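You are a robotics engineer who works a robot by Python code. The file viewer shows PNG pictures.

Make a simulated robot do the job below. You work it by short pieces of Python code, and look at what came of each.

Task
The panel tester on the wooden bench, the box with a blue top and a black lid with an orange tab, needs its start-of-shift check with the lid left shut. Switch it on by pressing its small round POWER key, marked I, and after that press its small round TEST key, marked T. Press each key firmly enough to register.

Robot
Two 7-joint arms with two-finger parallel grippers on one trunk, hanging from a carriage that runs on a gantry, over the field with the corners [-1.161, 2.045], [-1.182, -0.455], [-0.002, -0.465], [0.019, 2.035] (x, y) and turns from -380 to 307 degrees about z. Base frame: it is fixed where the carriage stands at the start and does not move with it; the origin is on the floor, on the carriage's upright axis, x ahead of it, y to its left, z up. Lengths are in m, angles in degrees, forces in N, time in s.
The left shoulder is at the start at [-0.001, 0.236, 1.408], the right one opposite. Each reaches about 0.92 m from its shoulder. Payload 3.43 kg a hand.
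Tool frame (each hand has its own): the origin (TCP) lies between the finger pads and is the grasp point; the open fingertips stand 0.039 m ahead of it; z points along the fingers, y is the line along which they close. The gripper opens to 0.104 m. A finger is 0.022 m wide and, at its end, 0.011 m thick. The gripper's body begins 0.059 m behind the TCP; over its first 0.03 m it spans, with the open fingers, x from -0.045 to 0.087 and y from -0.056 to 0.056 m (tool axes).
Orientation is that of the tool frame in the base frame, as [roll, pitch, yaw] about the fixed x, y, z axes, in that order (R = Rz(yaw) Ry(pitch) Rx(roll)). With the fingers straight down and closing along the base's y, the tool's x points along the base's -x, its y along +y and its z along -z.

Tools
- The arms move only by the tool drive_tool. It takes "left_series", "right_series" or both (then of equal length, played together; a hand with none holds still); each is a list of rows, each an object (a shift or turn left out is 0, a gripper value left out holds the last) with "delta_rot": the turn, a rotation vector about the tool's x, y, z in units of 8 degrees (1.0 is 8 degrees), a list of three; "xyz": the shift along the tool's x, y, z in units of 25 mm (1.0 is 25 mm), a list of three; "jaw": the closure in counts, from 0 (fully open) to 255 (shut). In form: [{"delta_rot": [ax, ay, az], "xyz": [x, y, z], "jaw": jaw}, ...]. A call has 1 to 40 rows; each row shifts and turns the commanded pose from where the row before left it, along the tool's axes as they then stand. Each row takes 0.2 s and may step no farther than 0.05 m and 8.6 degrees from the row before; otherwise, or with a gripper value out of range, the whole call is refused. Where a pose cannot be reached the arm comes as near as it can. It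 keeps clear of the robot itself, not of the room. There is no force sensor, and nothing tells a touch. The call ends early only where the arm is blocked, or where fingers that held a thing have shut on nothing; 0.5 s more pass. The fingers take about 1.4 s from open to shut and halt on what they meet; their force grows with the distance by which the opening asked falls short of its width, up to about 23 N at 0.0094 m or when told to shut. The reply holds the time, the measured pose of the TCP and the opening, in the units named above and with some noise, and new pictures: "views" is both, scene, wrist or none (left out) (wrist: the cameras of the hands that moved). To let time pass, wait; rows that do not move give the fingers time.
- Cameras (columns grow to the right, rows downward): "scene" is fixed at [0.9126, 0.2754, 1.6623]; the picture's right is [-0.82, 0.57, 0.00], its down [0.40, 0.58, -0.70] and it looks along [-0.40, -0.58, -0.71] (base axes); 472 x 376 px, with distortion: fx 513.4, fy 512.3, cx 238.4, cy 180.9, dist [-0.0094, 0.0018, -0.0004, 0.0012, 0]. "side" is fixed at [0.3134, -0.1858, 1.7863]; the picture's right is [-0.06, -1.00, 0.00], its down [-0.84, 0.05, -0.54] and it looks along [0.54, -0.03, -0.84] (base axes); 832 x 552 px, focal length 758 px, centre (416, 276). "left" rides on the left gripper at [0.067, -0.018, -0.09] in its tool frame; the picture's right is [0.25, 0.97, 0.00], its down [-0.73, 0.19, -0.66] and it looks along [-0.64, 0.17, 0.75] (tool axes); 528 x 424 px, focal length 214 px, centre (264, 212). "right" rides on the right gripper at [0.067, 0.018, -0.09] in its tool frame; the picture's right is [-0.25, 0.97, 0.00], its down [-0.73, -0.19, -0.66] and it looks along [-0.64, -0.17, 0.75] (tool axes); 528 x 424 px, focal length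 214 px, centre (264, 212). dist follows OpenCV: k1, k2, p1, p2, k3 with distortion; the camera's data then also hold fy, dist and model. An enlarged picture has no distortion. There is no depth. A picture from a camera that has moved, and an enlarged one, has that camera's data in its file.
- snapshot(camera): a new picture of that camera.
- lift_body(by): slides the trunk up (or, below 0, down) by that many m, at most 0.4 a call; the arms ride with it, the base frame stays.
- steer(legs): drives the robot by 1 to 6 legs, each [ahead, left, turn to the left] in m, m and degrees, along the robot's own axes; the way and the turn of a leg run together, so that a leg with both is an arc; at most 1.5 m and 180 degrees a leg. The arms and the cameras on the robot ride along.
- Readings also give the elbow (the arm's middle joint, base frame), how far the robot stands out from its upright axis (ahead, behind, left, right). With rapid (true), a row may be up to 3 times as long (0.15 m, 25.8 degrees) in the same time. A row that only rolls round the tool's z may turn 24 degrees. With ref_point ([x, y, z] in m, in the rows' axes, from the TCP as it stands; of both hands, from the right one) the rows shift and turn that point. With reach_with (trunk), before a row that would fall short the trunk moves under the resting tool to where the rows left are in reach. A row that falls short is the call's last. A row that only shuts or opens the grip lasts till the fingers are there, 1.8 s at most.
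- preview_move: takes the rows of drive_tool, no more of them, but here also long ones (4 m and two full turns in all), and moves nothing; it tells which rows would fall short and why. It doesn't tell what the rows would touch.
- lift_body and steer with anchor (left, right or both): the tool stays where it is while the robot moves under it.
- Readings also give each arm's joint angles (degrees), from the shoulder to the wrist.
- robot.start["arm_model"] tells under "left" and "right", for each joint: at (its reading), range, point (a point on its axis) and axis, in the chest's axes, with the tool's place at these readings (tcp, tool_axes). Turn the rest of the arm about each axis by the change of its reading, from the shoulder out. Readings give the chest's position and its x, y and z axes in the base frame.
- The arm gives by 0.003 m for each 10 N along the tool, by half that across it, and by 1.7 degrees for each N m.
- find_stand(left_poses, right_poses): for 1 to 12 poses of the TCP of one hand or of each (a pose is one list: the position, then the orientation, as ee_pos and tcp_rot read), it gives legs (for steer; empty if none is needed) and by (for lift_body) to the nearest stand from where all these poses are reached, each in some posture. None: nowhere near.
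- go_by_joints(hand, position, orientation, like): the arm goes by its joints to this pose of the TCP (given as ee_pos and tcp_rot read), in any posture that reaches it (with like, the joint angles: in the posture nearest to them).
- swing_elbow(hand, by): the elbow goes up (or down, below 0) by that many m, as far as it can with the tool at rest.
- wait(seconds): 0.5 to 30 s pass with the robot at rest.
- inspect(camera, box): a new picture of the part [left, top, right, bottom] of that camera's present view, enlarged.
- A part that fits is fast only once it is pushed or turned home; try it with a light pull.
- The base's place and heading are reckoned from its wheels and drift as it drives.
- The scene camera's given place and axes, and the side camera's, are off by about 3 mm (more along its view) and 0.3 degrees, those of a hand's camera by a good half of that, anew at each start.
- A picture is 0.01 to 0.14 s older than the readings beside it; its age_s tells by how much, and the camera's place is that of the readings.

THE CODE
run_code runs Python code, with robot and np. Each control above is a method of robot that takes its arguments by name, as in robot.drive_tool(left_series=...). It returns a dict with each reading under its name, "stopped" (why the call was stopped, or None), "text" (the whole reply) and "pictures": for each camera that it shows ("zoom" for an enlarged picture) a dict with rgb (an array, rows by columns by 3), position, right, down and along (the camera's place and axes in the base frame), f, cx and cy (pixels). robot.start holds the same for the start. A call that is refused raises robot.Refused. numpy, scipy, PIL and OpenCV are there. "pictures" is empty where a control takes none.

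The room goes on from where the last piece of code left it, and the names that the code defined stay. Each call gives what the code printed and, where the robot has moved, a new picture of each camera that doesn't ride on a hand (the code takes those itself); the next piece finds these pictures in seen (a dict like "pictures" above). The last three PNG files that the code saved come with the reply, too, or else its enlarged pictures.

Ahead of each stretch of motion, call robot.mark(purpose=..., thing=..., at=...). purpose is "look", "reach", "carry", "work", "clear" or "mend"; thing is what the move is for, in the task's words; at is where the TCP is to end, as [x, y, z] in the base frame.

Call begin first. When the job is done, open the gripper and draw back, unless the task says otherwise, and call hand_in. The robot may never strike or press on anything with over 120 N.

Request:
begin()

```text
The code runs in /workdir/runs/start0.
time_s: 0.0
left_ee_pos: [0.5179, 0.1013, 1.0923]
left_tcp_rot: [-179.9, -0.1, -180.0]
left_gripper_width: 0.104
left_joint angles: [-14.5, 16.7, 27.3, 74.0, 106.1, 163.6, 120.5]
left_elbow: [0.1782, 0.1865, 1.1625]
right_ee_pos: [0.3701, -0.3013, 1.1484]
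right_tcp_rot: [179.9, 0.1, 180.0]
right_gripper_width: 0.1039
right_joint angles: [10.0, -47.4, 95.0, 70.5, 105.9, 163.8, 95.9]
right_elbow: [0.022, -0.2374, 1.2169]
trunk travel left (down, up): [-0.421, 0.219]
robot x, y, heading: [-0.001, -0.0014, 0.2]
stands out: [0.581, 0.199, 0.322, 0.367]
chest position: [-0.0017, -0.0008, 1.4086]
chest axes: [[1.0, 0.0, 0.0], [0.0, 1.0, 0.0], [0.0, 0.0, 1.0]]
at 0 s; pictures: scene, side
```

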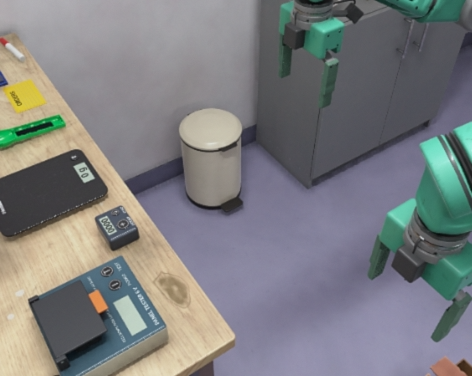

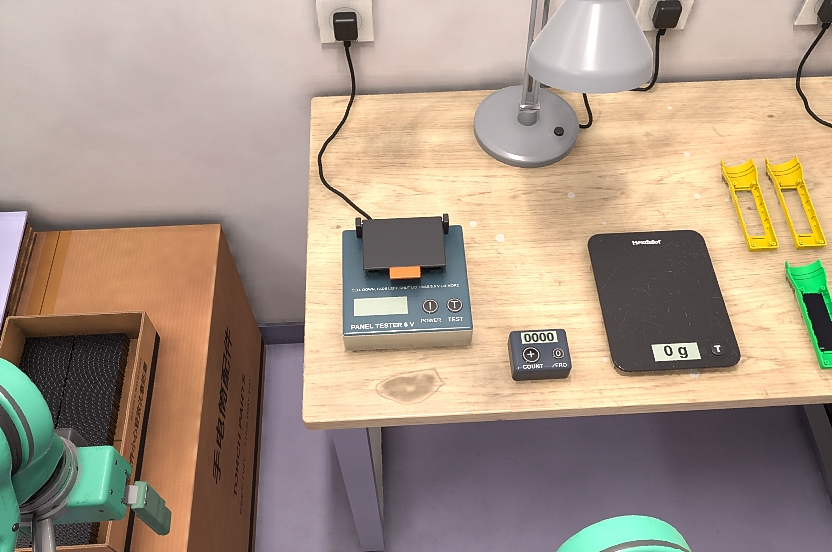

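```python
from PIL import Image
import json
print({k:v for k,v in robot.start.items() if k not in('pictures',)})
for k,p in robot.start['pictures'].items(): print(k,{a:b for a,b in p.items() if a!='rgb'})
z1=robot.inspect(camera='side',box=[335,205,485,355])
z2=robot.inspect(camera='scene',box=[20,245,180,376])
for n,z in (('z1',z1),('z2',z2)):
    p=z['pictures']['zoom']; print({a:b for a,b in p.items() if a!='rgb'},p['rgb'].shape); Image.fromarray(p['rgb']).save(n+'.png')
```

```text
{'stopped': None, 'text': 'time_s: 0.0\nleft_ee_pos: [0.5179, 0.1013, 1.0923]\nleft_tcp_rot: [-179.9, -0.1, -180.0]\nleft_gripper_width: 0.104\nleft_joint angles: [-14.5, 16.7, 27.3, 74.0, 106.1, 163.6, 120.5]\nleft_elbow: [0.1782, 0.1865, 1.1625]\nright_ee_pos: [0.3701, -0.3013, 1.1484]\nright_tcp_rot: [179.9, 0.1, 180.0]\nright_gripper_width: 0.1039\nright_joint angles: [10.0, -47.4, 95.0, 70.5, 105.9, 163.8, 95.9]\nright_elbow: [0.022, -0.2374, 1.2169]\ntrunk travel left (down, up): [-0.421, 0.219]\nrobot x, y, heading: [-0.001, -0.0014, 0.2]\nstands out: [0.581, 0.199, 0.322, 0.367]\nchest position: [-0.0017, -0.0008, 1.4086]\nchest axes: [[1.0, 0.0, 0.0], [0.0, 1.0, 0.0], [0.0, 0.0, 1.0]]', 'time_s': 0.0, 'left_ee_pos': [0.5179, 0.1013, 1.0923], 'left_tcp_rot': [-179.9, -0.1, -180.0], 'left_gripper_width': 0.104, 'left_joint angles': [-14.5, 16.7, 27.3, 74.0, 106.1, 163.6, 120.5], 'left_elbow': [0.1782, 0.1865, 1.1625], 'right_ee_pos': [0.3701, -0.3013, 1.1484], 'right_tcp_rot': [179.9, 0.1, 180.0], 'right_gripper_width': 0.1039, 'right_joint angles': [10.0, -47.4, 95.0, 70.5, 105.9, 163.8, 95.9], 'right_elbow': [0.022, -0.2374, 1.2169], 'trunk travel left (down, up)': [-0.421, 0.219], 'robot x, y, heading': [-0.001, -0.0014, 0.2], 'stands out': [0.581, 0.199, 0.322, 0.367], 'chest position':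 [-0.0017, -0.0008, 1.4086], 'chest axes': [[1.0, 0.0, 0.0], [0.0, 1.0, 0.0], [0.0, 0.0, 1.0]], 'arm_model': {'left': {'at': [-14.46, 16.71, 27.28, 73.99, 106.06, 163.61, 120.52], 'range': [[-107.0, 107.0], [-66.0, 124.0], [-26.0, 95.0], [2.0, 147.0], [-164.0, 164.0], [-164.0, 164.0], [-172.0, 172.0]], 'point': [[0.0, 0.2359, 0.1028], [0.0, 0.2359, 0.0], [0.045, 0.2243, -0.1548], [0.1799, 0.1895, -0.2451], [0.3, 0.1586, -0.2217], [0.519, 0.1021, -0.1016], [0.519, 0.1021, -0.1716]], 'axis': [[0.0, 0.0, 1.0], [-0.2496, -0.9683, 0.0], [-0.2496, -0.9683, 0.0], [-0.2496, -0.9683, 0.0], [-0.8551, 0.2205, -0.4692], [-0.746, 0.4397, 0.5002], [0.0, -0.0001, 1.0]], 'slides': [False, False, False, False, False, False, False], 'tcp': [0.519, 0.1021, -0.3161], 'tool_axes': [[-1.0, 0.0001, 0.0], [0.0001, 1.0, 0.0001], [0.0, 0.0001, -1.0]]}, 'right': {'at': [10.02, -47.39, 95.03, 70.49, 105.92, 163.85, 95.9], 'range': [[-107.0, 107.0], [-66.0, 124.0], [-26.0, 95.0], [2.0, 147.0], [-164.0, 164.0], [-164.0, 164.0], [-172.0, 172.0]], 'point': [[0.0, -0.2359, 0.1028], [0.0, -0.2359, 0.0], [-0.1172, -0.2152, -0.1095], [0.0254, -0.2404, -0.1907], [0.1474, -0.262, -0.167], [0.3698, -0.3013, -0.0462], [0.37, -0.3012, -0.1162]], 'axis': [[0.0, 0.0, -1.0], [-0.174, -0.9847, 0.0], [-0.174, -0.9847, 0.0], [-0.174, -0.9847, 0.0], [0.8684, -0.1535, 0.4714], [0.8623, 0.0887, -0.4986], [0.0017, 0.0009, -1.0]], 'slides': [False, False, False, False, False, False, False], 'tcp': [0.3702, -0.3011, -0.2607], 'tool_axes': [[-1.0, 0.0008, -0.0017], [0.0008, 1.0, 0.0009], [0.0017, 0.0009, -1.0]]}}}
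scene {'position': array([0.9126, 0.2754, 1.6623]), 'right': array([-0.8225,  0.5688,  0.    ]), 'down': array([ 0.4042,  0.5844, -0.7036]), 'along': array([-0.4002, -0.5787, -0.7106]), 'f': 513.4, 'cx': 238.4, 'cy': 180.9, 'fy': 512.3, 'dist': array([-0.0094,  0.0018, -0.0004,  0.0012,  0.    ]), 'model': 'radial', 'age_s': 0.041}
right {'position': array([ 0.3018, -0.2831,  1.2376]), 'right': array([0.2543, 0.9671, 0.0011]), 'down': array([ 0.7284, -0.1923,  0.6576]), 'along': array([ 0.6361, -0.1664, -0.7534]), 'f': 214.2, 'cx': 264.0, 'cy': 212.0, 'age_s': 0.045}
left {'position': array([0.4499, 0.0836, 1.1825]), 'right': array([-2.527e-01,  9.675e-01,  9.000e-04]), 'down': array([0.7301, 0.1902, 0.6563]), 'along': array([ 0.6348,  0.1664, -0.7545]), 'f': 214.2, 'cx': 264.0, 'cy': 212.0, 'age_s': 0.043}
side {'position': array([ 0.3134, -0.1858,  1.7863]), 'right': array([-0.062 , -0.9981,  0.    ]), 'down': array([-0.8407,  0.0522, -0.539 ]), 'along': array([ 0.5379, -0.0334, -0.8423]), 'f': 758.3, 'cx': 416.0, 'cy': 276.0, 'age_s': 0.044}
{'position': array([ 0.3134, -0.1858,  1.7863]), 'right': array([-0.062 , -0.9981,  0.    ]), 'down': array([-0.8407,  0.0522, -0.539 ]), 'along': array([ 0.5379, -0.0334, -0.8423]), 'f': 2790.6, 'cx': 438.1, 'cy': 261.3, 'age_s': 0.044} (552, 832, 3)
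{'position': array([0.9126, 0.2754, 1.6623]), 'right': array([-0.8225,  0.5688,  0.    ]), 'down': array([ 0.4042,  0.5844, -0.7036]), 'along': array([-0.4002, -0.5787, -0.7106]), 'f': 1462.5, 'cx': 631.8, 'cy': -183.2, 'age_s': 0.041} (376, 472, 3)
at 0 s; pictures: z1.png, z2.png
```

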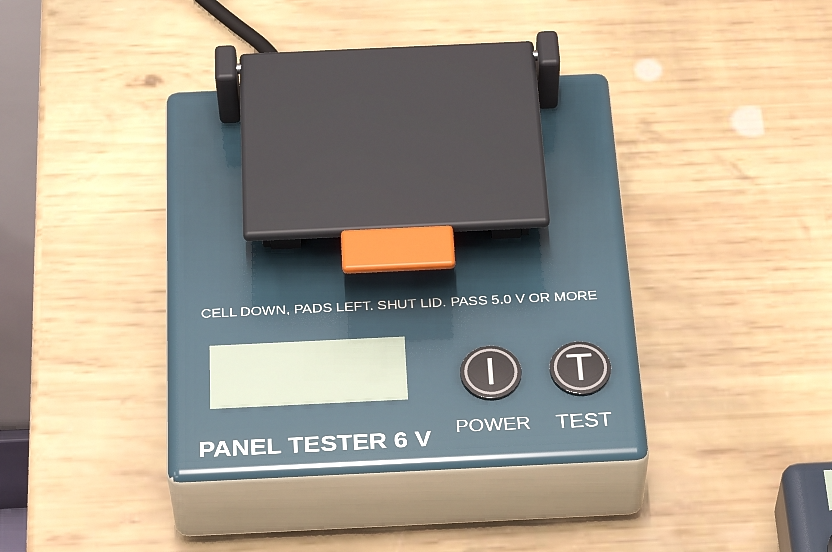

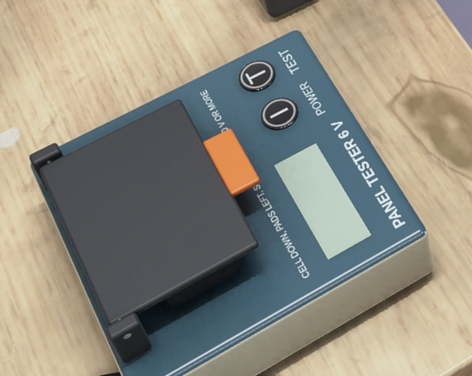

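```python
P1=z1['pictures']['zoom'];P2=z2['pictures']['zoom']
def ray(p,u,v):
    d=p['along']+p['right']*(u-p['cx'])/p['f']+p['down']*(v-p['cy'])/p.get('fy',p['f'])
    return np.array(p['position']),d/np.linalg.norm(d)
def tri(*rs):
    A=np.zeros((3,3));b=np.zeros(3)
    for o,d in rs:
        M=np.eye(3)-np.outer(d,d);A+=M;b+=M@o
    x=np.linalg.solve(A,b)
    return x.round(4),[round(float(np.linalg.norm(np.cross(x-o,d))),4) for o,d in rs]
def proj(p,x):
    v=np.array(x)-p['position'];z=v@p['along']
    return np.array([p['cx']+p['f']*(v@p['right'])/z,p['cy']+p.get('fy',p['f'])*(v@p['down'])/z])
for n,a,b in [('I',(491,371),(280,113)),('T',(580.5,367),(257,74)),('disp_fl',(210.5,408.5),(371,237)),('disp_fr',(408,399),(317,143.5)),('disp_bl',(209.5,346),(329,259)),('disp_br',(405,336.5),(274,164.5)),('tab_fl',(343,267),(258,180)),('tab_fr',(454,262),(229,129)),('lid_fl',(245,235),(257,245)),('lid_fr',(548,220),(181,100)),('box_fr',(646,455),(299,31)),('box_fl',(171,478),(425,232))]:
    print(n,tri(ray(P1,*a),ray(P2,*b)))
z3=robot.inspect(camera='side',box=[405,280,480,330])
z4=robot.inspect(camera='scene',box=[80,252,140,300])
for n,z in (('z3',z3),('z4',z4)):
    p=z['pictures']['zoom']; print({a:b for a,b in p.items() if a!='rgb'},p['rgb'].shape); Image.fromarray(p['rgb']).save(n+'.png')
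Image.fromarray(np.hstack([robot.start['pictures'][k]['rgb'] for k in ('left','right')])).save('h.png')
```

```text
I (array([ 0.8101, -0.235 ,  0.934 ]), [0.0006, 0.0006])
T (array([ 0.8096, -0.2669,  0.9348]), [0.0002, 0.0002])
disp_fl (array([ 0.8028, -0.1356,  0.9309]), [0.0005, 0.0005])
disp_fr (array([ 0.8012, -0.205 ,  0.9326]), [0.0007, 0.0007])
disp_bl (array([ 0.8277, -0.1359,  0.9324]), [0.0004, 0.0004])
disp_br (array([ 0.8272, -0.2058,  0.9329]), [0.0002, 0.0002])
tab_fl (array([ 0.8415, -0.185 ,  0.9586]), [0.0002, 0.0002])
tab_fr (array([ 0.8413, -0.2241,  0.9585]), [0.0002, 0.0002])
lid_fl (array([ 0.8581, -0.1507,  0.9569]), [0.0003, 0.0003])
lid_fr (array([ 0.8562, -0.2581,  0.9585]), [0.0009, 0.0009])
box_fr (array([ 0.7748, -0.2863,  0.9298]), [0.0012, 0.0012])
box_fl (array([ 0.7767, -0.1215,  0.93  ]), [0.0002, 0.0002])
{'position': array([ 0.3134, -0.1858,  1.7863]), 'right': array([-0.062 , -0.9981,  0.    ]), 'down': array([-0.8407,  0.0522, -0.539 ]), 'along': array([ 0.5379, -0.0334, -0.8423]), 'f': 8371.7, 'cx': 123.4, 'cy': -44.2, 'age_s': 0.044} (552, 832, 3)
{'position': array([0.9126, 0.2754, 1.6623]), 'right': array([-0.8225,  0.5688,  0.    ]), 'down': array([ 0.4042,  0.5844, -0.7036]), 'along': array([-0.4002, -0.5787, -0.7106]), 'f': 3996.5, 'cx': 1237.8, 'cy': -555.4, 'age_s': 0.041} (376, 472, 3)
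at 0 s; pictures: z3.png, z4.png, h.png
```

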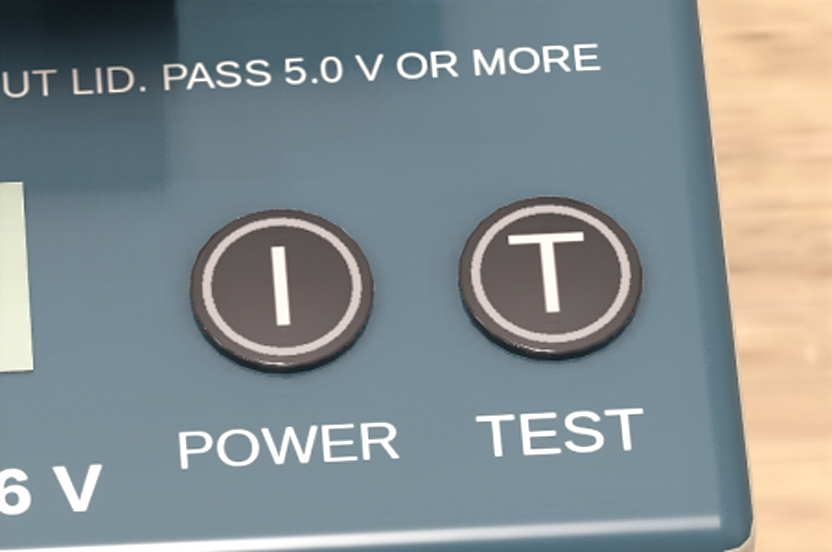

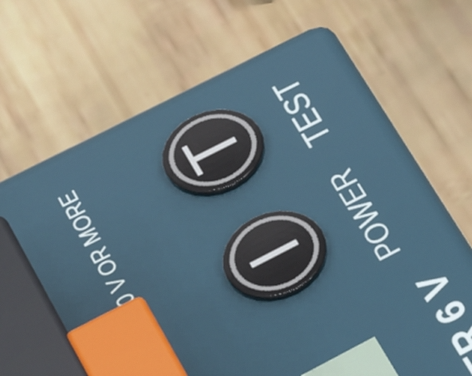

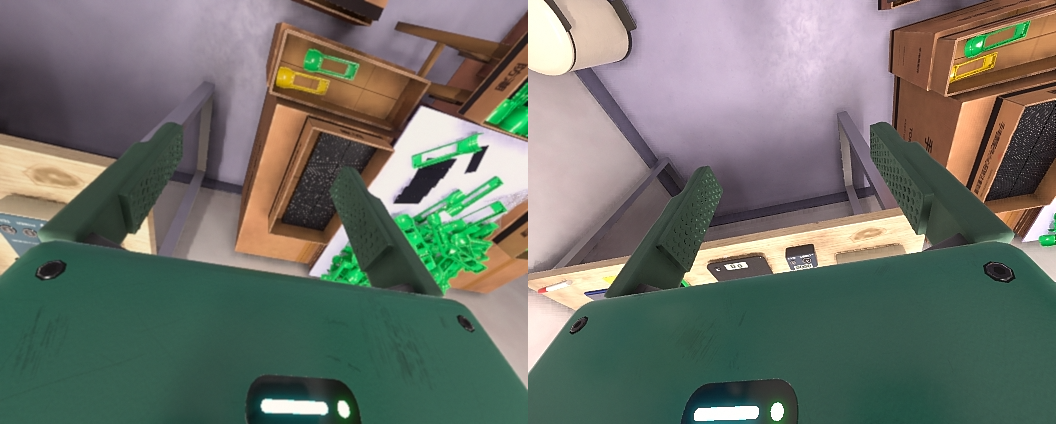

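```python
from scipy.spatial.transform import Rotation as Rot
P3=z3['pictures']['zoom'];P4=z4['pictures']['zoom']
print(tri(ray(P3,281.5,286.5),ray(P4,275,253)),tri(ray(P3,550,273.5),ray(P4,213,150.5)))
KI=np.array([0.810,-0.235,0.9345]);KT=np.array([0.8096,-0.267,0.9345])
R0=np.diag([-1.,1,-1])
def Rt(tilt,yaw): return Rot.from_euler('z',yaw,degrees=True).as_matrix()@Rot.from_euler('y',-tilt,degrees=True).as_matrix()@R0
def pose(tip,R): return list(map(float,np.array(tip)-R[:,2]*0.039))+list(map(float,Rot.from_matrix(R).as_euler('xyz',degrees=True)))
for tilt in (0,10,20,30,40):
    R=Rt(tilt,0)
    ps=[pose(K+[0,0,dz],R) for K in (KI,KT) for dz in (-0.008,0.06)]
    for h in ('right','left'):
        try:
            r=robot.find_stand(**{h+'_poses':ps}); print(tilt,h,R[:,2].round(2),r['text'])
        except Exception as e: print(e)
ims=[]
for i,(c,b) in enumerate((('scene',[260,0,380,115]),('right',[120,140,220,240]),('side',[450,0,700,180]))):
    p=robot.inspect(camera=c,box=b)['pictures']['zoom']; Image.fromarray(p['rgb']).save(f'a{i}.png')
```

```text
(array([ 0.8101, -0.2351,  0.934 ]), [0.0003, 0.0003]) (array([ 0.8099, -0.2669,  0.934 ]), [0.0003, 0.0003])
0 right [ 0.  0. -1.] legs: [[-0.0019, -0.225, 0.0], [0.0, 0.0, 90.0]]
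by: -0.2
0 left [ 0.  0. -1.] legs: [[-0.0019, -0.225, 0.0], [0.0, 0.0, -90.0]]
by: -0.2
10 right [ 0.17  0.   -0.98] legs: [[-0.0006, -0.075, 0.0], [0.0, 0.0, 60.0]]
by: -0.2
10 left [ 0.17  0.   -0.98] legs: [[-0.0006, -0.075, 0.0], [0.0, 0.0, -90.0]]
by: -0.2
20 right [ 0.34  0.   -0.94] legs: [[0.0, 0.0, 60.0]]
by: -0.1
20 left [ 0.34  0.   -0.94] legs: [[-0.0019, -0.225, 0.0], [0.0, 0.0, -60.0]]
by: -0.1
30 right [ 0.5   0.   -0.87] legs: [[0.0, 0.0, 30.0]]
by: -0.2
30 left [ 0.5   0.   -0.87] legs: [[-0.0012, -0.15, 0.0], [0.0, 0.0, -60.0]]
by: -0.1
40 right [ 0.64  0.   -0.77] legs: [[0.0, 0.0, 30.0]]
by: -0.1
40 left [ 0.64  0.   -0.77] legs: [[-0.0006, -0.075, 0.0], [0.0, 0.0, -60.0]]
by: -0.1
at 0 s; pictures: scene, side, a0.png, a1.png, a2.png
```

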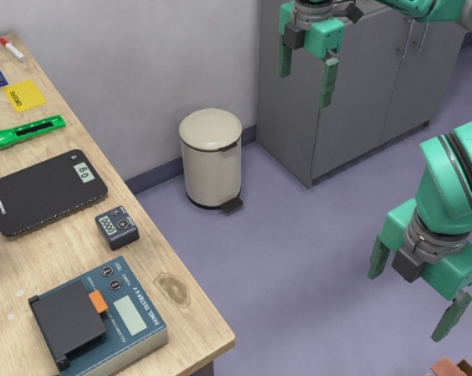

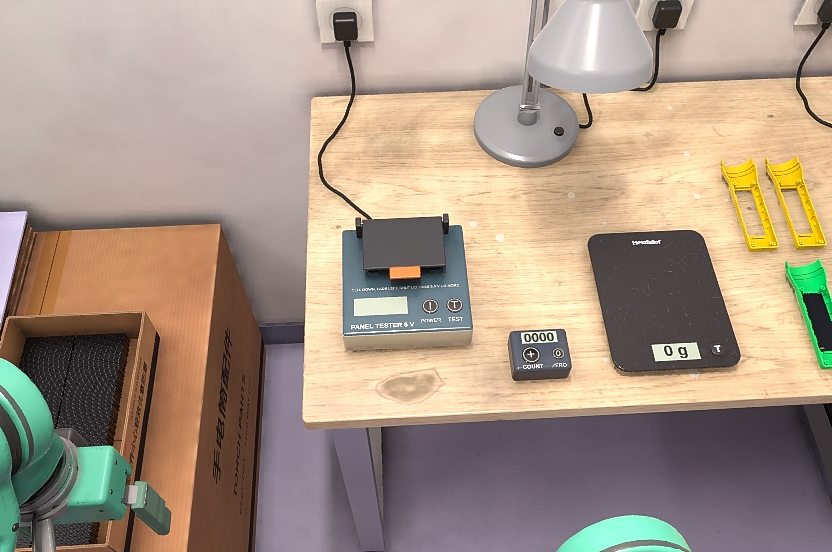

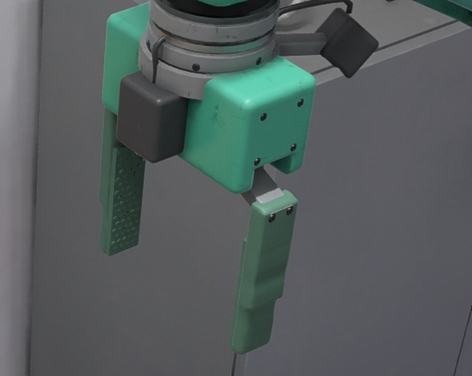

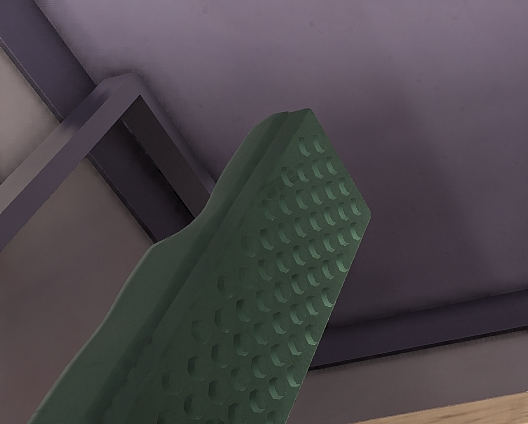

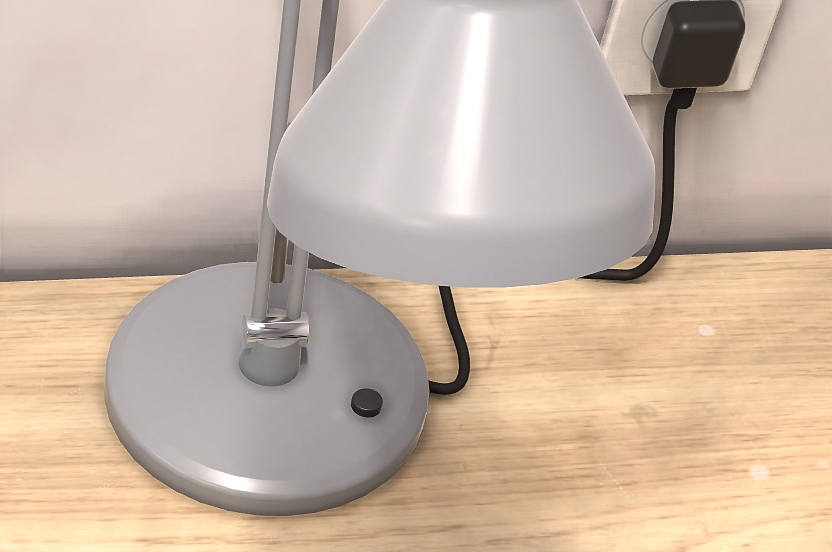

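```python
from scipy.optimize import least_squares
AM=robot.start['arm_model']
def fk(h,q):
    m=AM[h];R=np.eye(3);t=np.zeros(3);pts=[]
    for i in range(7):
        a=np.array(m['axis'][i]);a/=np.linalg.norm(a);p=np.array(m['point'][i])
        pts.append(R@p+t)
        Ri=Rot.from_rotvec(a*np.radians(q[i]-m['at'][i])).as_matrix()
        t=R@(p-Ri@p)+t;R=R@Ri
    return R@np.array(m['tcp'])+t,R@np.array(m['tool_axes']).T,pts
def ik(h,p,R,th,by,q0=None,y0=0):
    C=Rot.from_euler('z',th,degrees=True).as_matrix();c=np.array([0,y0,1.4086+by])
    pc=C.T@(p-c);Rc=C.T@R
    rg=np.array(AM[h]['range'])
    q0=np.clip(np.array(AM[h]['at'] if q0 is None else q0,float),rg[:,0]+1,rg[:,1]-1)
    def f(q):
        a,b,_=fk(h,q);return np.r_[(a-pc)*1000,Rot.from_matrix(b@Rc.T).as_rotvec()*200,(q-q0)*0.002]
    s=least_squares(f,q0,bounds=(rg[:,0],rg[:,1]))
    _,_,pts=fk(h,s.x)
    return s.x.round(0),round(np.linalg.norm(s.fun[:6]),1),round(np.linalg.norm(pts[5]-pts[1]),3)
for tilt,th,by in [(20,45,-.15),(20,50,-.15),(20,60,-.1),(20,60,-.15),(25,45,-.15),(25,50,-.15),(25,55,-.15),(30,40,-.15),(30,45,-.15),(30,50,-.1)]:
    R=Rt(tilt,0)
    tcp=KT+[0,0,-0.006]-R@np.array([0.009,0,0.048])
    print(tilt,th,by,ik('right',tcp,R,th,by))
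p=robot.inspect(camera='left',box=[264,0,528,212])['pictures']['zoom']; Image.fromarray(p['rgb']).resize((1056,848)).save('a0.png')
```

```text
20 45 -0.15 (array([ 55.,  15.,  52.,  44., 147., 112., 134.]), np.float64(0.0), np.float64(0.576))
20 50 -0.15 (array([ 62.,  12.,  54.,  46., 147., 113., 132.]), np.float64(0.0), np.float64(0.565))
20 60 -0.1 (array([ 76.,   6.,  55.,  47., 151., 107., 131.]), np.float64(0.0), np.float64(0.56))
20 60 -0.15 (array([ 76.,   8.,  57.,  48., 147., 115., 127.]), np.float64(0.0), np.float64(0.551))
25 45 -0.15 (array([ 56.,   9.,  56.,  48., 151., 106., 137.]), np.float64(0.0), np.float64(0.556))
25 50 -0.15 (array([ 62.,   6.,  58.,  50., 151., 107., 134.]), np.float64(0.0), np.float64(0.546))
25 55 -0.15 (array([ 69.,   3.,  59.,  51., 151., 108., 132.]), np.float64(0.0), np.float64(0.538))
30 40 -0.15 (array([ 49.,   6.,  56.,  50., 154.,  99., 141.]), np.float64(0.0), np.float64(0.55))
30 45 -0.15 (array([ 56.,   3.,  58.,  52., 155., 100., 139.]), np.float64(0.0), np.float64(0.538))
30 50 -0.1 (array([ 63.,  -2.,  57.,  52., 159.,  93., 140.]), np.float64(0.0), np.float64(0.539))
at 0 s; pictures: a0.png
```

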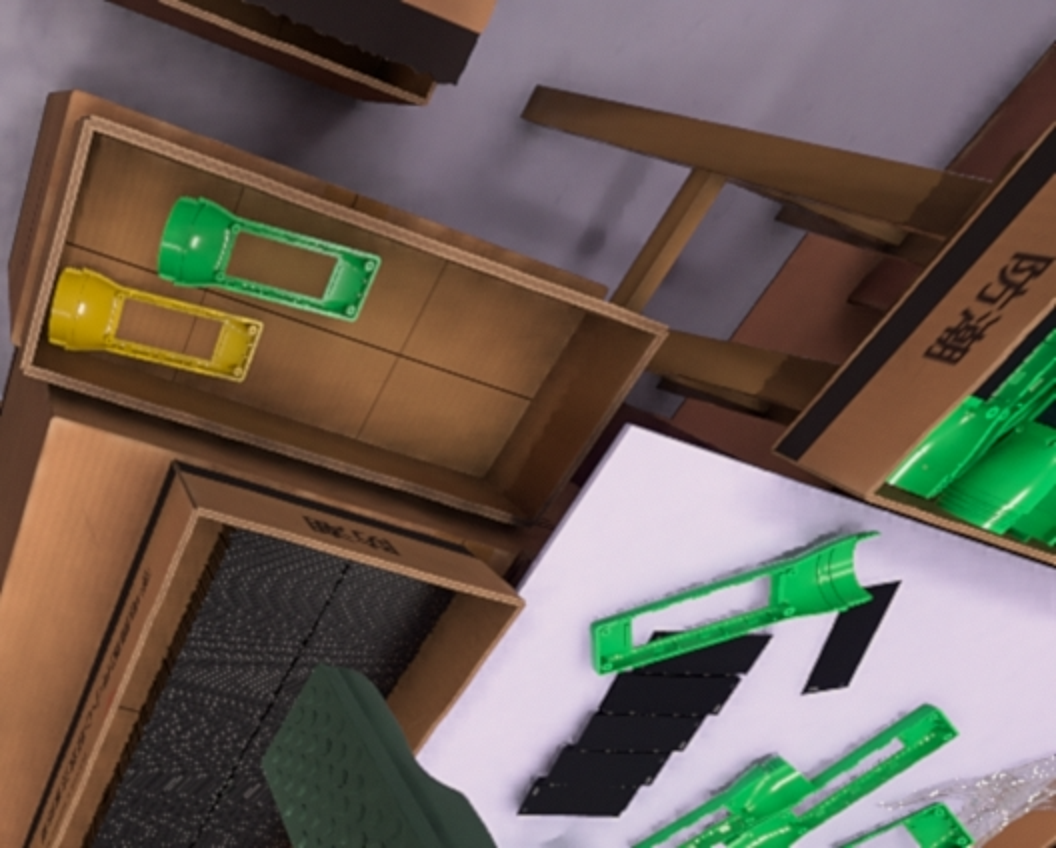

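```python
def cur(r,h='right'): return np.array(r[h+'_ee_pos']),Rot.from_euler('xyz',r[h+'_tcp_rot'],degrees=True).as_matrix()
def rows_from(p0,R0_,poses,jaw=None):
    rows=[];p,R=p0,R0_
    for p1,R1 in poses:
        row={'xyz':[float(v) for v in R.T@(p1-p)/0.025],'delta_rot':[float(v) for v in np.degrees(Rot.from_matrix(R.T@R1).as_rotvec())/8]}
        if jaw is not None: row['jaw']=jaw
        rows.append(row);p,R=p1,R1
    return rows
p0,Rs=cur(robot.start)
for tilt,yaw,th,by in [(20,0,30,-.1),(20,0,30,-.15),(20,0,40,-.1),(20,0,45,-.1),(20,0,45,-.05),(20,0,45,0),(15,0,45,-.1),(20,0,60,0),(25,0,40,-.1),(25,0,45,0),(30,0,30,-.1),(30,0,45,0)]:
    R=Rt(tilt,yaw)
    tcp=KT+[0,0,-0.008]-R@np.array([0.009,0,0.045])
    C=Rot.from_euler('z',-th,degrees=True).as_matrix()
    r=robot.preview_move(right_series=rows_from(p0,Rs,[(C@tcp-[0,0,by],C@R)]))
    print(tilt,th,by,ik('right',tcp,R,th,by),r['text'])
```

```text
20 30 -0.1 (array([ 36.,  28.,  38.,  36., 152.,  98., 144.]), np.float64(0.0), np.float64(0.629)) every row is in reach
20 30 -0.15 (array([ 36.,  29.,  41.,  37., 149., 106., 141.]), np.float64(0.0), np.float64(0.62)) every row is in reach
20 40 -0.1 (array([ 48.,  18.,  46.,  41., 151., 102., 140.]), np.float64(0.0), np.float64(0.6)) every row is in reach
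20 45 -0.1 (array([ 55.,  13.,  49.,  43., 151., 104., 138.]), np.float64(0.0), np.float64(0.587)) every row is in reach
20 45 -0.05 (array([ 55.,  13.,  45.,  41., 155.,  96., 141.]), np.float64(0.0), np.float64(0.601)) every row is in reach
20 45 0 (array([ 55.,  14.,  40.,  39., 158.,  88., 144.]), np.float64(0.0), np.float64(0.618)) every row is in reach
15 45 -0.1 (array([ 55.,  20.,  45.,  39., 148., 109., 136.]), np.float64(0.0), np.float64(0.607)) every row is in reach
20 60 0 (array([ 76.,   6.,  46.,  43., 159.,  90., 137.]), np.float64(0.0), np.float64(0.594)) every row is in reach
25 40 -0.1 (array([ 49.,  11.,  50.,  45., 155.,  96., 142.]), np.float64(0.0), np.float64(0.581)) every row is in reach
25 45 0 (array([ 55.,   8.,  44.,  42., 161.,  82., 145.]), np.float64(0.0), np.float64(0.602)) every row is in reach
30 30 -0.1 (array([ 36.,  14.,  47.,  43., 158.,  88., 148.]), np.float64(0.0), np.float64(0.593)) every row is in reach
30 45 0 (array([ 56.,   4.,  40.,  51., 164.,  78., 146.]), np.float64(0.0), np.float64(0.588)) every row is in reach
at 0 s; pictures: scene, side
```

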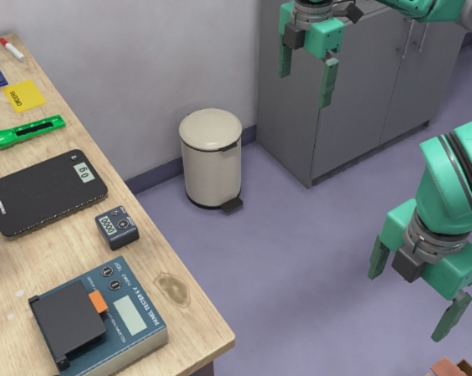

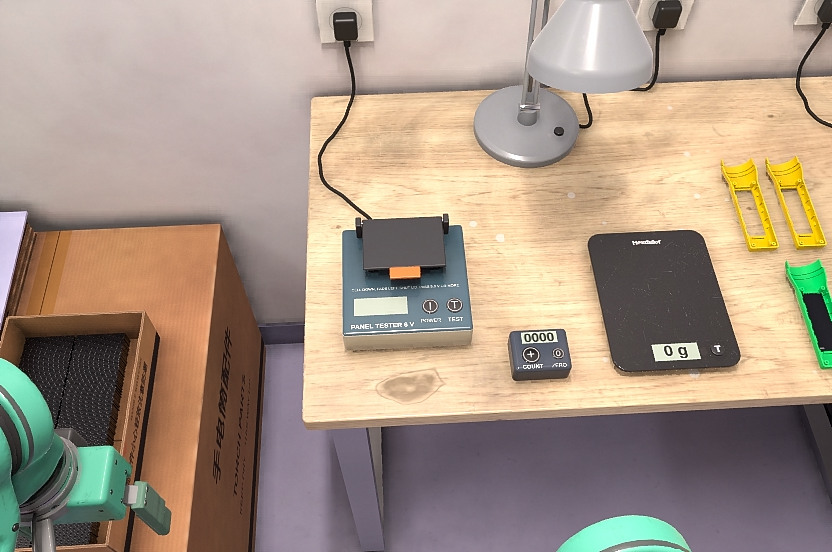

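```python
from scipy.spatial.transform import Slerp
def path(p0,Ra,p1,Rb,n,via=None):
    sl=Slerp([0,1],Rot.from_matrix([Ra,Rb]));out=[]
    for i in range(1,n+1):
        t=i/n;s=0.5*t+0.5*(3*t*t-2*t**3)
        p=p0+(p1-p0)*s if via is None else (1-s)**2*p0+2*s*(1-s)*via+s*s*p1
        out.append((p,sl(min(s,1)).as_matrix()))
    return out
RP=Rt(20,0)
EDGE=np.array([0.009,0,0.048])
hover=KI+[0,0,0.05]-RP@EDGE
C=Rot.from_euler('z',45,degrees=True).as_matrix()
pa,Ra=C@p0,C@Rs
ps=path(pa,Ra,hover,RP,16,via=np.array([0.72,-0.19,1.14]))
ps+=[(KI+[0,0,-0.008]-RP@EDGE,RP),(KT+[0,0,0.02]-RP@EDGE,RP),(KT+[0,0,-0.008]-RP@EDGE,RP)]
print(robot.preview_move(right_series=rows_from(pa,Ra,ps))['text'])
q=None
for p,R in ps:
    q,e,d=ik('right',p,R,45,0,q);print(p.round(3),q,e,d)
```

```text
every row is in reach
[0.493 0.031 1.148] [ 14. -46.  94.  71. 107. 162.  95.] 0.0 0.381
[0.515 0.01  1.146] [ 18. -43.  92.  70. 109. 160.  95.] 0.0 0.387
[ 0.54  -0.014  1.144] [ 23. -39.  89.  70. 112. 158.  95.] 0.0 0.396
[ 0.568 -0.04   1.141] [ 28. -34.  85.  69. 114. 155.  96.] 0.0 0.408
[ 0.596 -0.067  1.136] [ 32. -28.  80.  67. 118. 151.  97.] 0.0 0.424
[ 0.625 -0.093  1.131] [ 36. -22.  76.  66. 122. 147. 100.] 0.0 0.442
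[ 0.653 -0.118  1.124] [ 40. -16.  71.  64. 126. 142. 104.] 0.0 0.462
[ 0.679 -0.142  1.115] [ 43. -11.  66.  62. 130. 137. 109.] 0.0 0.482
[ 0.704 -0.163  1.106] [ 45.  -6.  61.  60. 135. 131. 114.] 0.0 0.502
[ 0.726 -0.181  1.095] [ 47.  -1.  57.  58. 138. 125. 119.] 0.0 0.521
[ 0.745 -0.196  1.084] [ 49.   2.  53.  56. 142. 120. 123.] 0.0 0.538
[ 0.762 -0.209  1.072] [ 50.   6.  50.  54. 145. 115. 128.] 0.0 0.553
[ 0.776 -0.219  1.061] [ 51.   8.  47.  52. 147. 110. 133.] 0.0 0.566
[ 0.787 -0.226  1.05 ] [ 51.  10.  45.  51. 149. 106. 137.] 0.0 0.577
[ 0.796 -0.231  1.04 ] [ 52.  12.  43.  49. 151. 102. 140.] 0.0 0.586
[ 0.802 -0.235  1.033] [ 52.  13.  41.  48. 152. 100. 143.] 0.0 0.592
[ 0.802 -0.235  0.975] [ 52.  14.  36.  46. 156.  90. 146.] 0.0 0.612
[ 0.802 -0.267  1.003] [ 55.  15.  38.  46. 155.  95. 141.] 0.0 0.606
[ 0.802 -0.267  0.975] [ 55.  15.  35.  45. 157.  90. 143.] 0.0 0.616
at 0 s; pictures: scene, side
```

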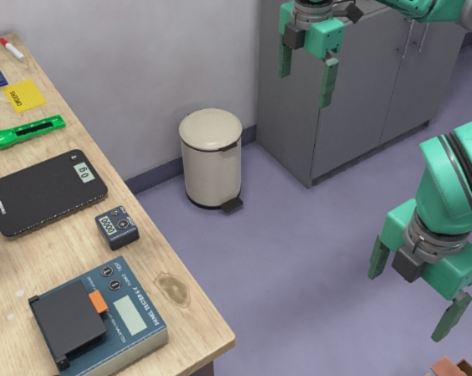

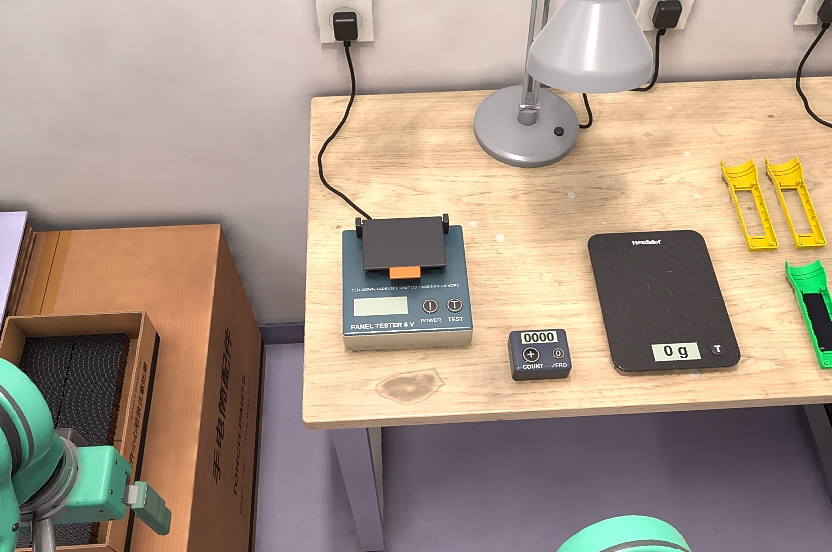

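```python
robot.mark(purpose='reach',thing='POWER key of the panel tester',at=[float(v) for v in hover])
r=robot.steer(legs=[[0,0,45]])
print(r['text'])
```

```text
time_s: 2.3
left_ee_pos: [0.2936, 0.4388, 1.0931]
left_tcp_rot: [-179.9, 0.1, -135.2]
left_gripper_width: 0.104
left_joint angles: [-14.4, 16.7, 27.2, 74.1, 106.2, 163.6, 120.6]
left_elbow: [-0.0069, 0.2603, 1.1651]
right_ee_pos: [0.4727, 0.0473, 1.1468]
right_tcp_rot: [179.9, -0.1, -135.2]
right_gripper_width: 0.1039
right_joint angles: [10.0, -47.4, 95.1, 70.3, 105.8, 163.9, 95.9]
right_elbow: [0.1858, -0.1507, 1.2188]
trunk travel left (down, up): [-0.421, 0.219]
robot x, y, heading: [-0.0023, -0.0, 45.1]
stands out: [0.581, 0.199, 0.322, 0.367]
chest position: [-0.0019, -0.0005, 1.4086]
chest axes: [[0.7091, 0.7051, 0.0001], [-0.7051, 0.7091, 0.0003], [0.0002, -0.0003, 1.0]]
at 2 s; pictures: scene, side
```

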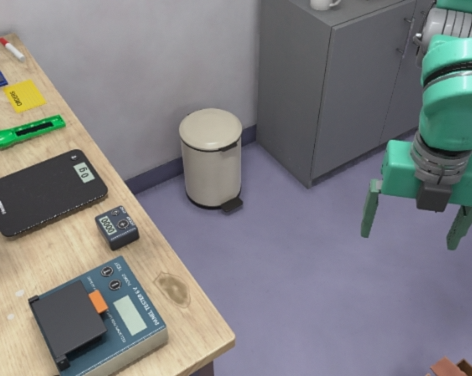

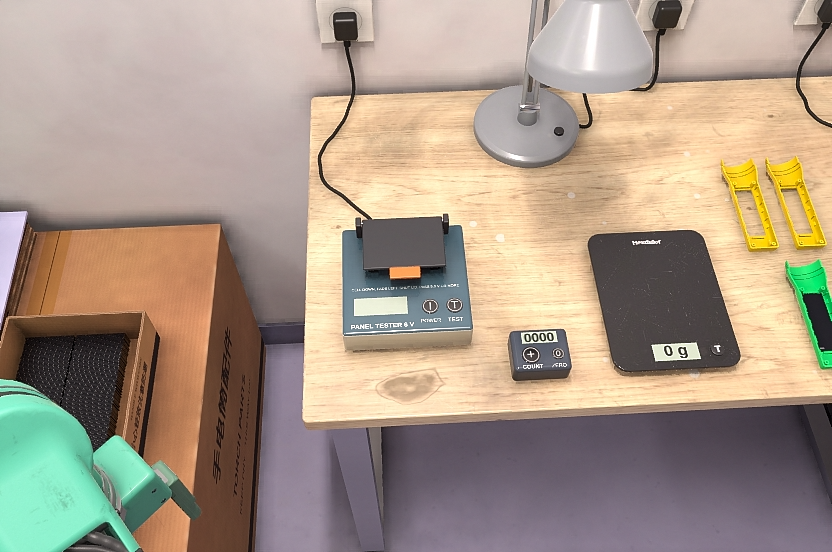

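```python
pa,Ra=cur(r)
ps=path(pa,Ra,hover,RP,16,via=np.array([0.72,-0.19,1.14]))
rows=rows_from(pa,Ra,ps,jaw=255)
pv=robot.preview_move(right_series=rows);print(pv['text'])
if 'every row' in pv['text']:
    robot.mark(purpose='reach',thing='POWER key of the panel tester',at=[float(v) for v in hover])
    r=robot.drive_tool(right_series=rows,views='wrist');print(r['text'])
    W1=robot.snapshot(camera='right')['pictures']['right'];Image.fromarray(W1['rgb']).resize((1056,848),Image.LANCZOS).save('a0.png')
    S1=robot.inspect(camera='scene',box=[50,200,170,296])['pictures']['zoom'];Image.fromarray(S1['rgb']).resize((944,752),Image.LANCZOS).save('a1.png')
    print(proj(W1,KI),proj(W1,KT))
```

```text
every row is in reach
time_s: 6.0
left_ee_pos: [0.2949, 0.4389, 1.092]
left_tcp_rot: [-180.0, 0.1, -135.2]
left_gripper_width: 0.104
left_joint angles: [-14.5, 16.7, 27.4, 73.9, 105.9, 163.8, 120.3]
left_elbow: [-0.0055, 0.2606, 1.1635]
right_ee_pos: [0.8042, -0.2342, 1.0329]
right_tcp_rot: [179.9, 20.3, 179.8]
right_gripper_width: 0.0001
right_joint angles: [51.8, 14.8, 38.3, 50.4, 151.6, 100.3, 142.3]
right_elbow: [0.3576, -0.1893, 1.1828]
right joints allow a turn about the tool's z of: [30.0, -320.0]
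trunk travel left (down, up): [-0.421, 0.219]
robot x, y, heading: [-0.0023, -0.0, 45.1]
stands out: [0.582, 0.099, 0.322, 0.776]
chest position: [-0.0016, 0.0003, 1.4071]
chest axes: [[0.7091, 0.7051, 0.0002], [-0.7051, 0.7091, -0.0002], [-0.0002, 0.0, 1.0]]
[255.56598043  96.15679286] [217.25395498 106.95289288]
at 6 s; pictures: scene, side, a0.png, a1.png
```

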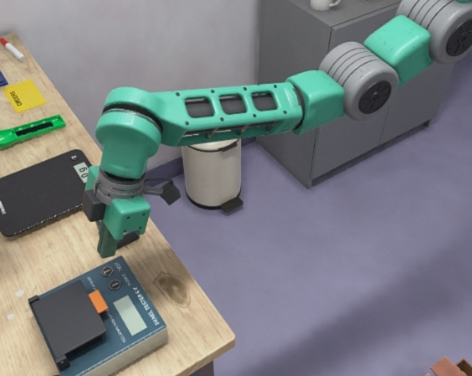

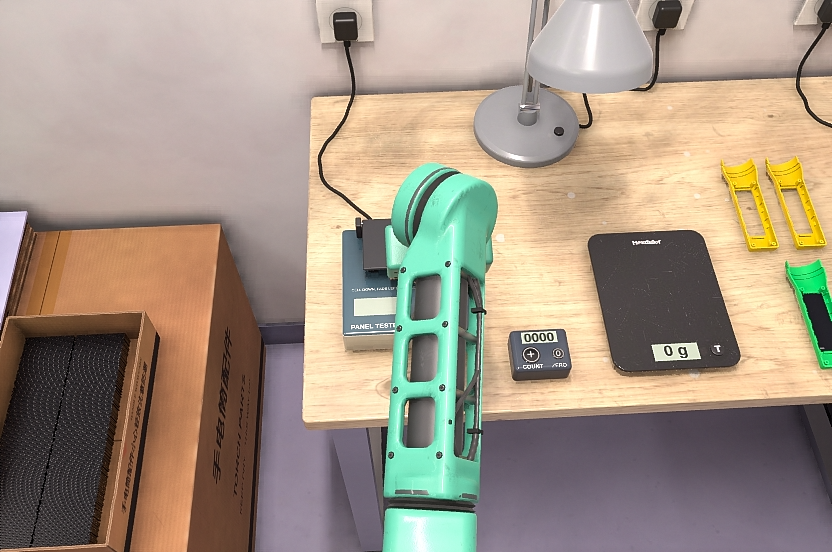

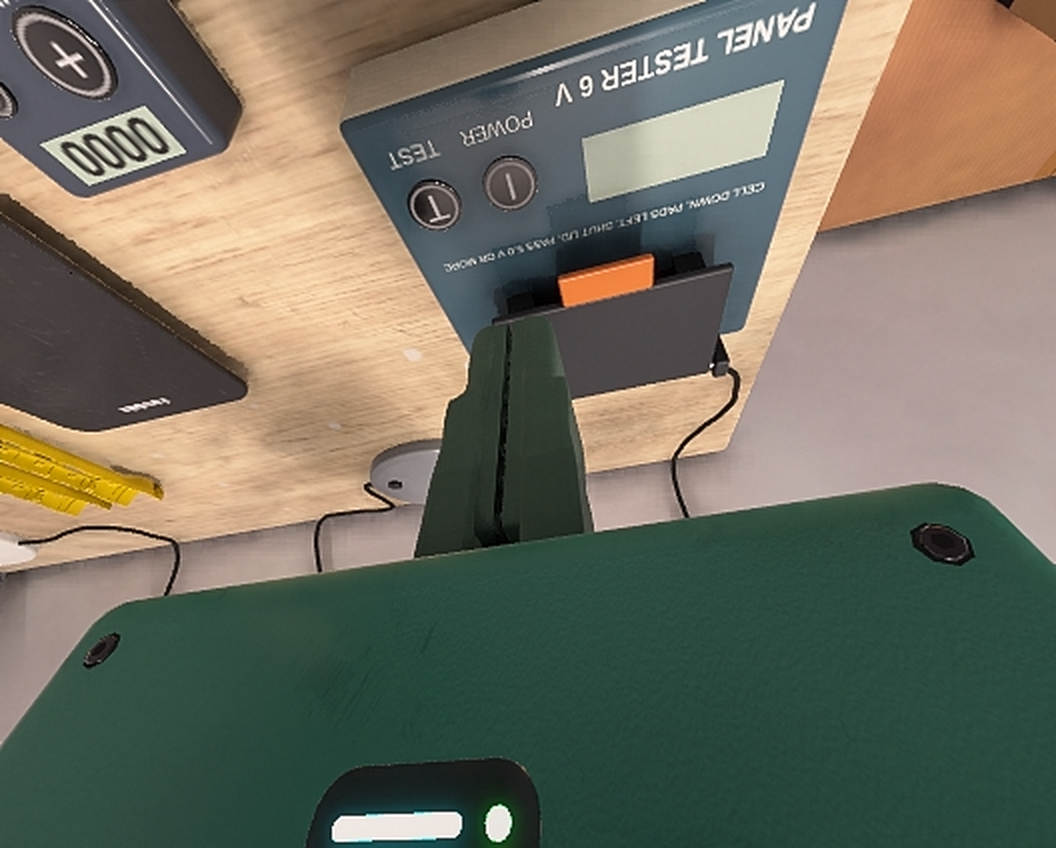

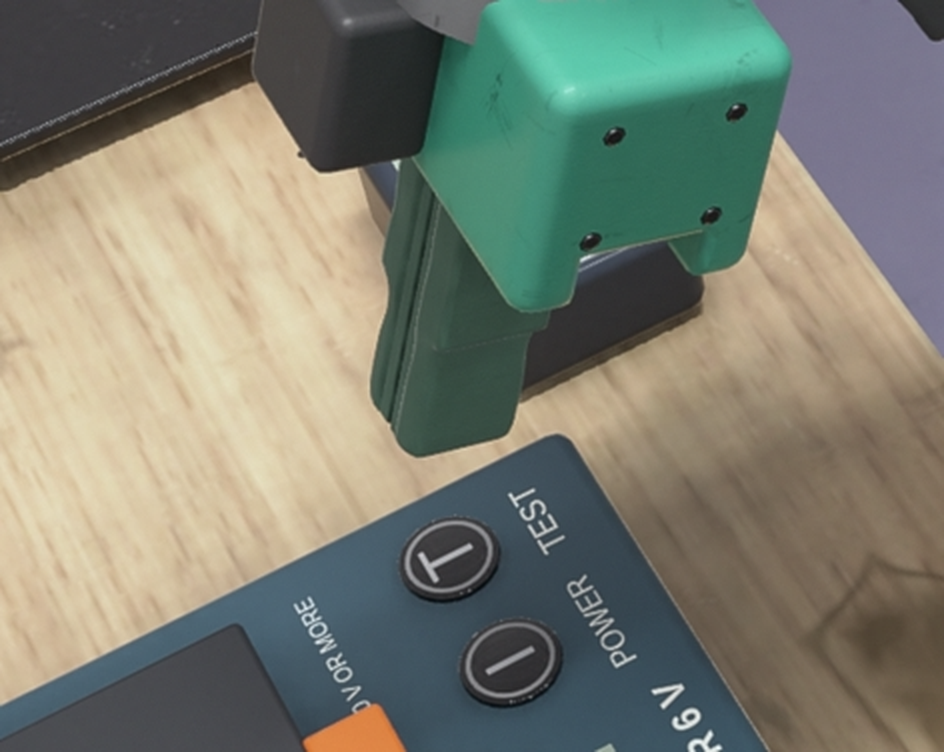

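```python
zz=robot.inspect(camera='right',box=[180,65,320,178]);Z=zz['pictures']['zoom'];Image.fromarray(Z['rgb']).resize((1056,848),Image.LANCZOS).save('a0.png')
print({a:b for a,b in Z.items() if a!='rgb'}); print(zz['text'])
pc,Rc=cur(r)
def onz(rr,z): o,d=rr;return (o+d*(z-o[2])/d[2]).round(4)
for n,w,a,b in (('I',(255.2,91.8),(281.5,286.5),(275,253)),('T',(217.2,102.5),(550,273.5),(213,150.5))):
    print(n,onz(ray(W1,*w),0.934),tri(ray(W1,*w),ray(P4,*b)))
o,d=ray(W1,255.5,160.5);ot,dt=Rc.T@(o-pc),Rc.T@d
for x in (0.011,0.009,0.007): print(ot+dt*(x-ot[0])/dt[0])
import cv2
im=np.array(Image.fromarray(S1['rgb']).resize((944,752),Image.LANCZOS))
for zt,col in ((0.039,(255,0,0)),(0.048,(255,255,0))):
  for x in (-.011,.011):
    for y in (-.011,0,.011):
        u=proj(S1,pc+Rc@[x,y,zt])*2;cv2.circle(im,tuple(int(v) for v in u),3,col,-1)
Image.fromarray(im).save('a1.png')
```

```text
{'position': array([ 0.7093, -0.2184,  1.0954]), 'right': array([0.2382, 0.967 , 0.0903]), 'down': array([ 0.4563, -0.1935,  0.8685]), 'along': array([ 0.8573, -0.1657, -0.4873]), 'f': 803.9, 'cx': 316.5, 'cy': 551.6, 'age_s': 0.052}
3.75 times; it has an f, cx and cy of its own
I [ 0.8069 -0.2344  0.934 ] (array([ 0.8091, -0.2354,  0.9318]), [0.001, 0.001])
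T [ 0.8064 -0.2656  0.934 ] (array([ 0.8089, -0.2674,  0.9312]), [0.0011, 0.0011])
[ 0.011      -0.0039827   0.02273231]
[ 0.009      -0.00467846  0.02678622]
[ 0.007      -0.00537422  0.03084013]
at 6 s; pictures: a0.png, a1.png
```

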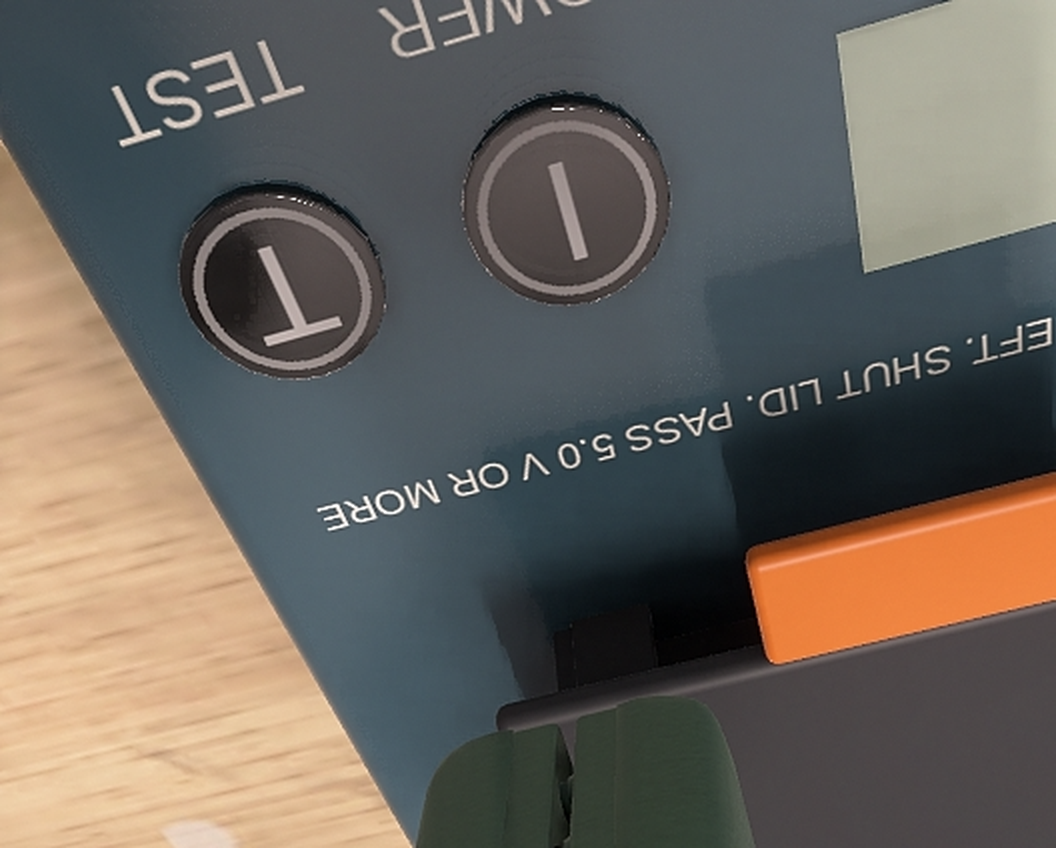

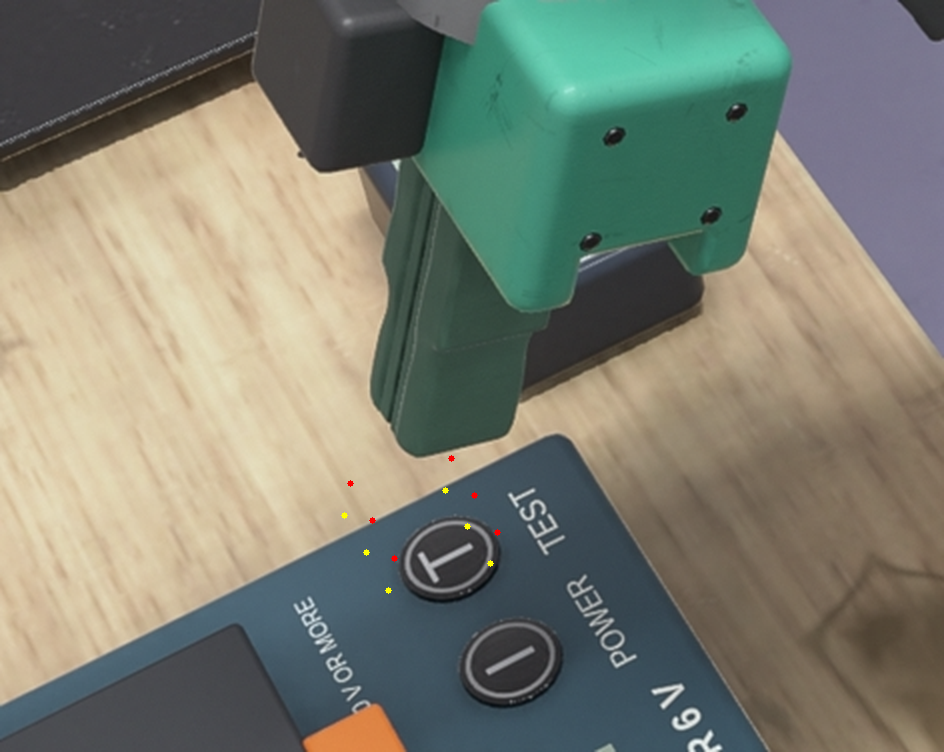

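```python
W0=robot.start['pictures']['right']
def tray(P,u,v,p,R):
    o,d=ray(P,u,v);return R.T@(o-p),R.T@d
def onax(rr,ax,val): o,d=rr;return (o+d*(val-o[ax])/d[ax]).round(4)
for uv,y in (((180.6,165.7),-.052),((195.2,190.7),-.052),((342,125),.052),((342,158),.052)):
    print('open',onax(tray(W0,*uv,p0,Rs),1,y),onax(tray(W0,*uv,p0,Rs),2,0.039))
for uv in ((558,725),(578,716),(512,731),(617,705),(562,845)):
    print('shut',uv,onax(tray(Z,uv[0]/2,uv[1]/2,pc,Rc),0,0.011))
for uv in ((510,330),(505,420),(500,510)):
    print('gap',uv,onax(tray(W1,uv[0]/2,uv[1]/2,pc,Rc),0,0.011))
print('cam in tool',Rc.T@(Z['position']-pc),Rs.T@(W0['position']-p0))
print('keys',onz(ray(Z,568/2,211/2),0.934),onz(ray(Z,283/2,290/2),0.934))
S2=robot.inspect(camera='scene',box=[85,228,131,265])['pictures']['zoom'];Image.fromarray(S2['rgb']).resize((944,752),Image.LANCZOS).point(lambda v:min(255,int(255*(v/255)**0.6))).save('a1.png')
Z2=robot.inspect(camera='right',box=[190,150,320,280])['pictures']['zoom'];Image.fromarray(Z2['rgb']).resize((1056,848),Image.LANCZOS).point(lambda v:min(255,int(255*(v/255)**0.5))).save('a0.png')
Image.fromarray(W0['rgb'][90:320,60:500]).resize((1320,690),Image.LANCZOS).save('a2.png')
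```

```text
open [ 0.0153 -0.052   0.036 ] [ 0.014  -0.0537  0.039 ]
open [-0.0055 -0.052   0.0362] [-0.0071 -0.0536  0.039 ]
open [0.0128 0.052  0.0418] [0.014  0.0513 0.039 ]
open [-0.0105  0.052   0.0438] [-0.0076  0.0508  0.039 ]
shut (558, 725) [ 0.011  -0.0049  0.0218]
shut (578, 716) [ 0.011  -0.0033  0.0225]
shut (512, 731) [ 0.011  -0.0086  0.0226]
shut (617, 705) [ 0.011  -0.0001  0.0228]
shut (562, 845) [ 0.011  -0.0039  0.004 ]
gap (510, 330) [ 0.011  -0.0041  0.0174]
gap (505, 420) [ 0.011  -0.004  -0.0218]
gap (500, 510) [ 0.011  -0.0039 -0.0457]
cam in tool [ 0.06737337  0.01562842 -0.09153405] [ 0.06814421  0.01835586 -0.08928717]
keys [ 0.8079 -0.2346  0.934 ] [ 0.8073 -0.2659  0.934 ]
at 6 s; pictures: a1.png, a0.png, a2.png
```

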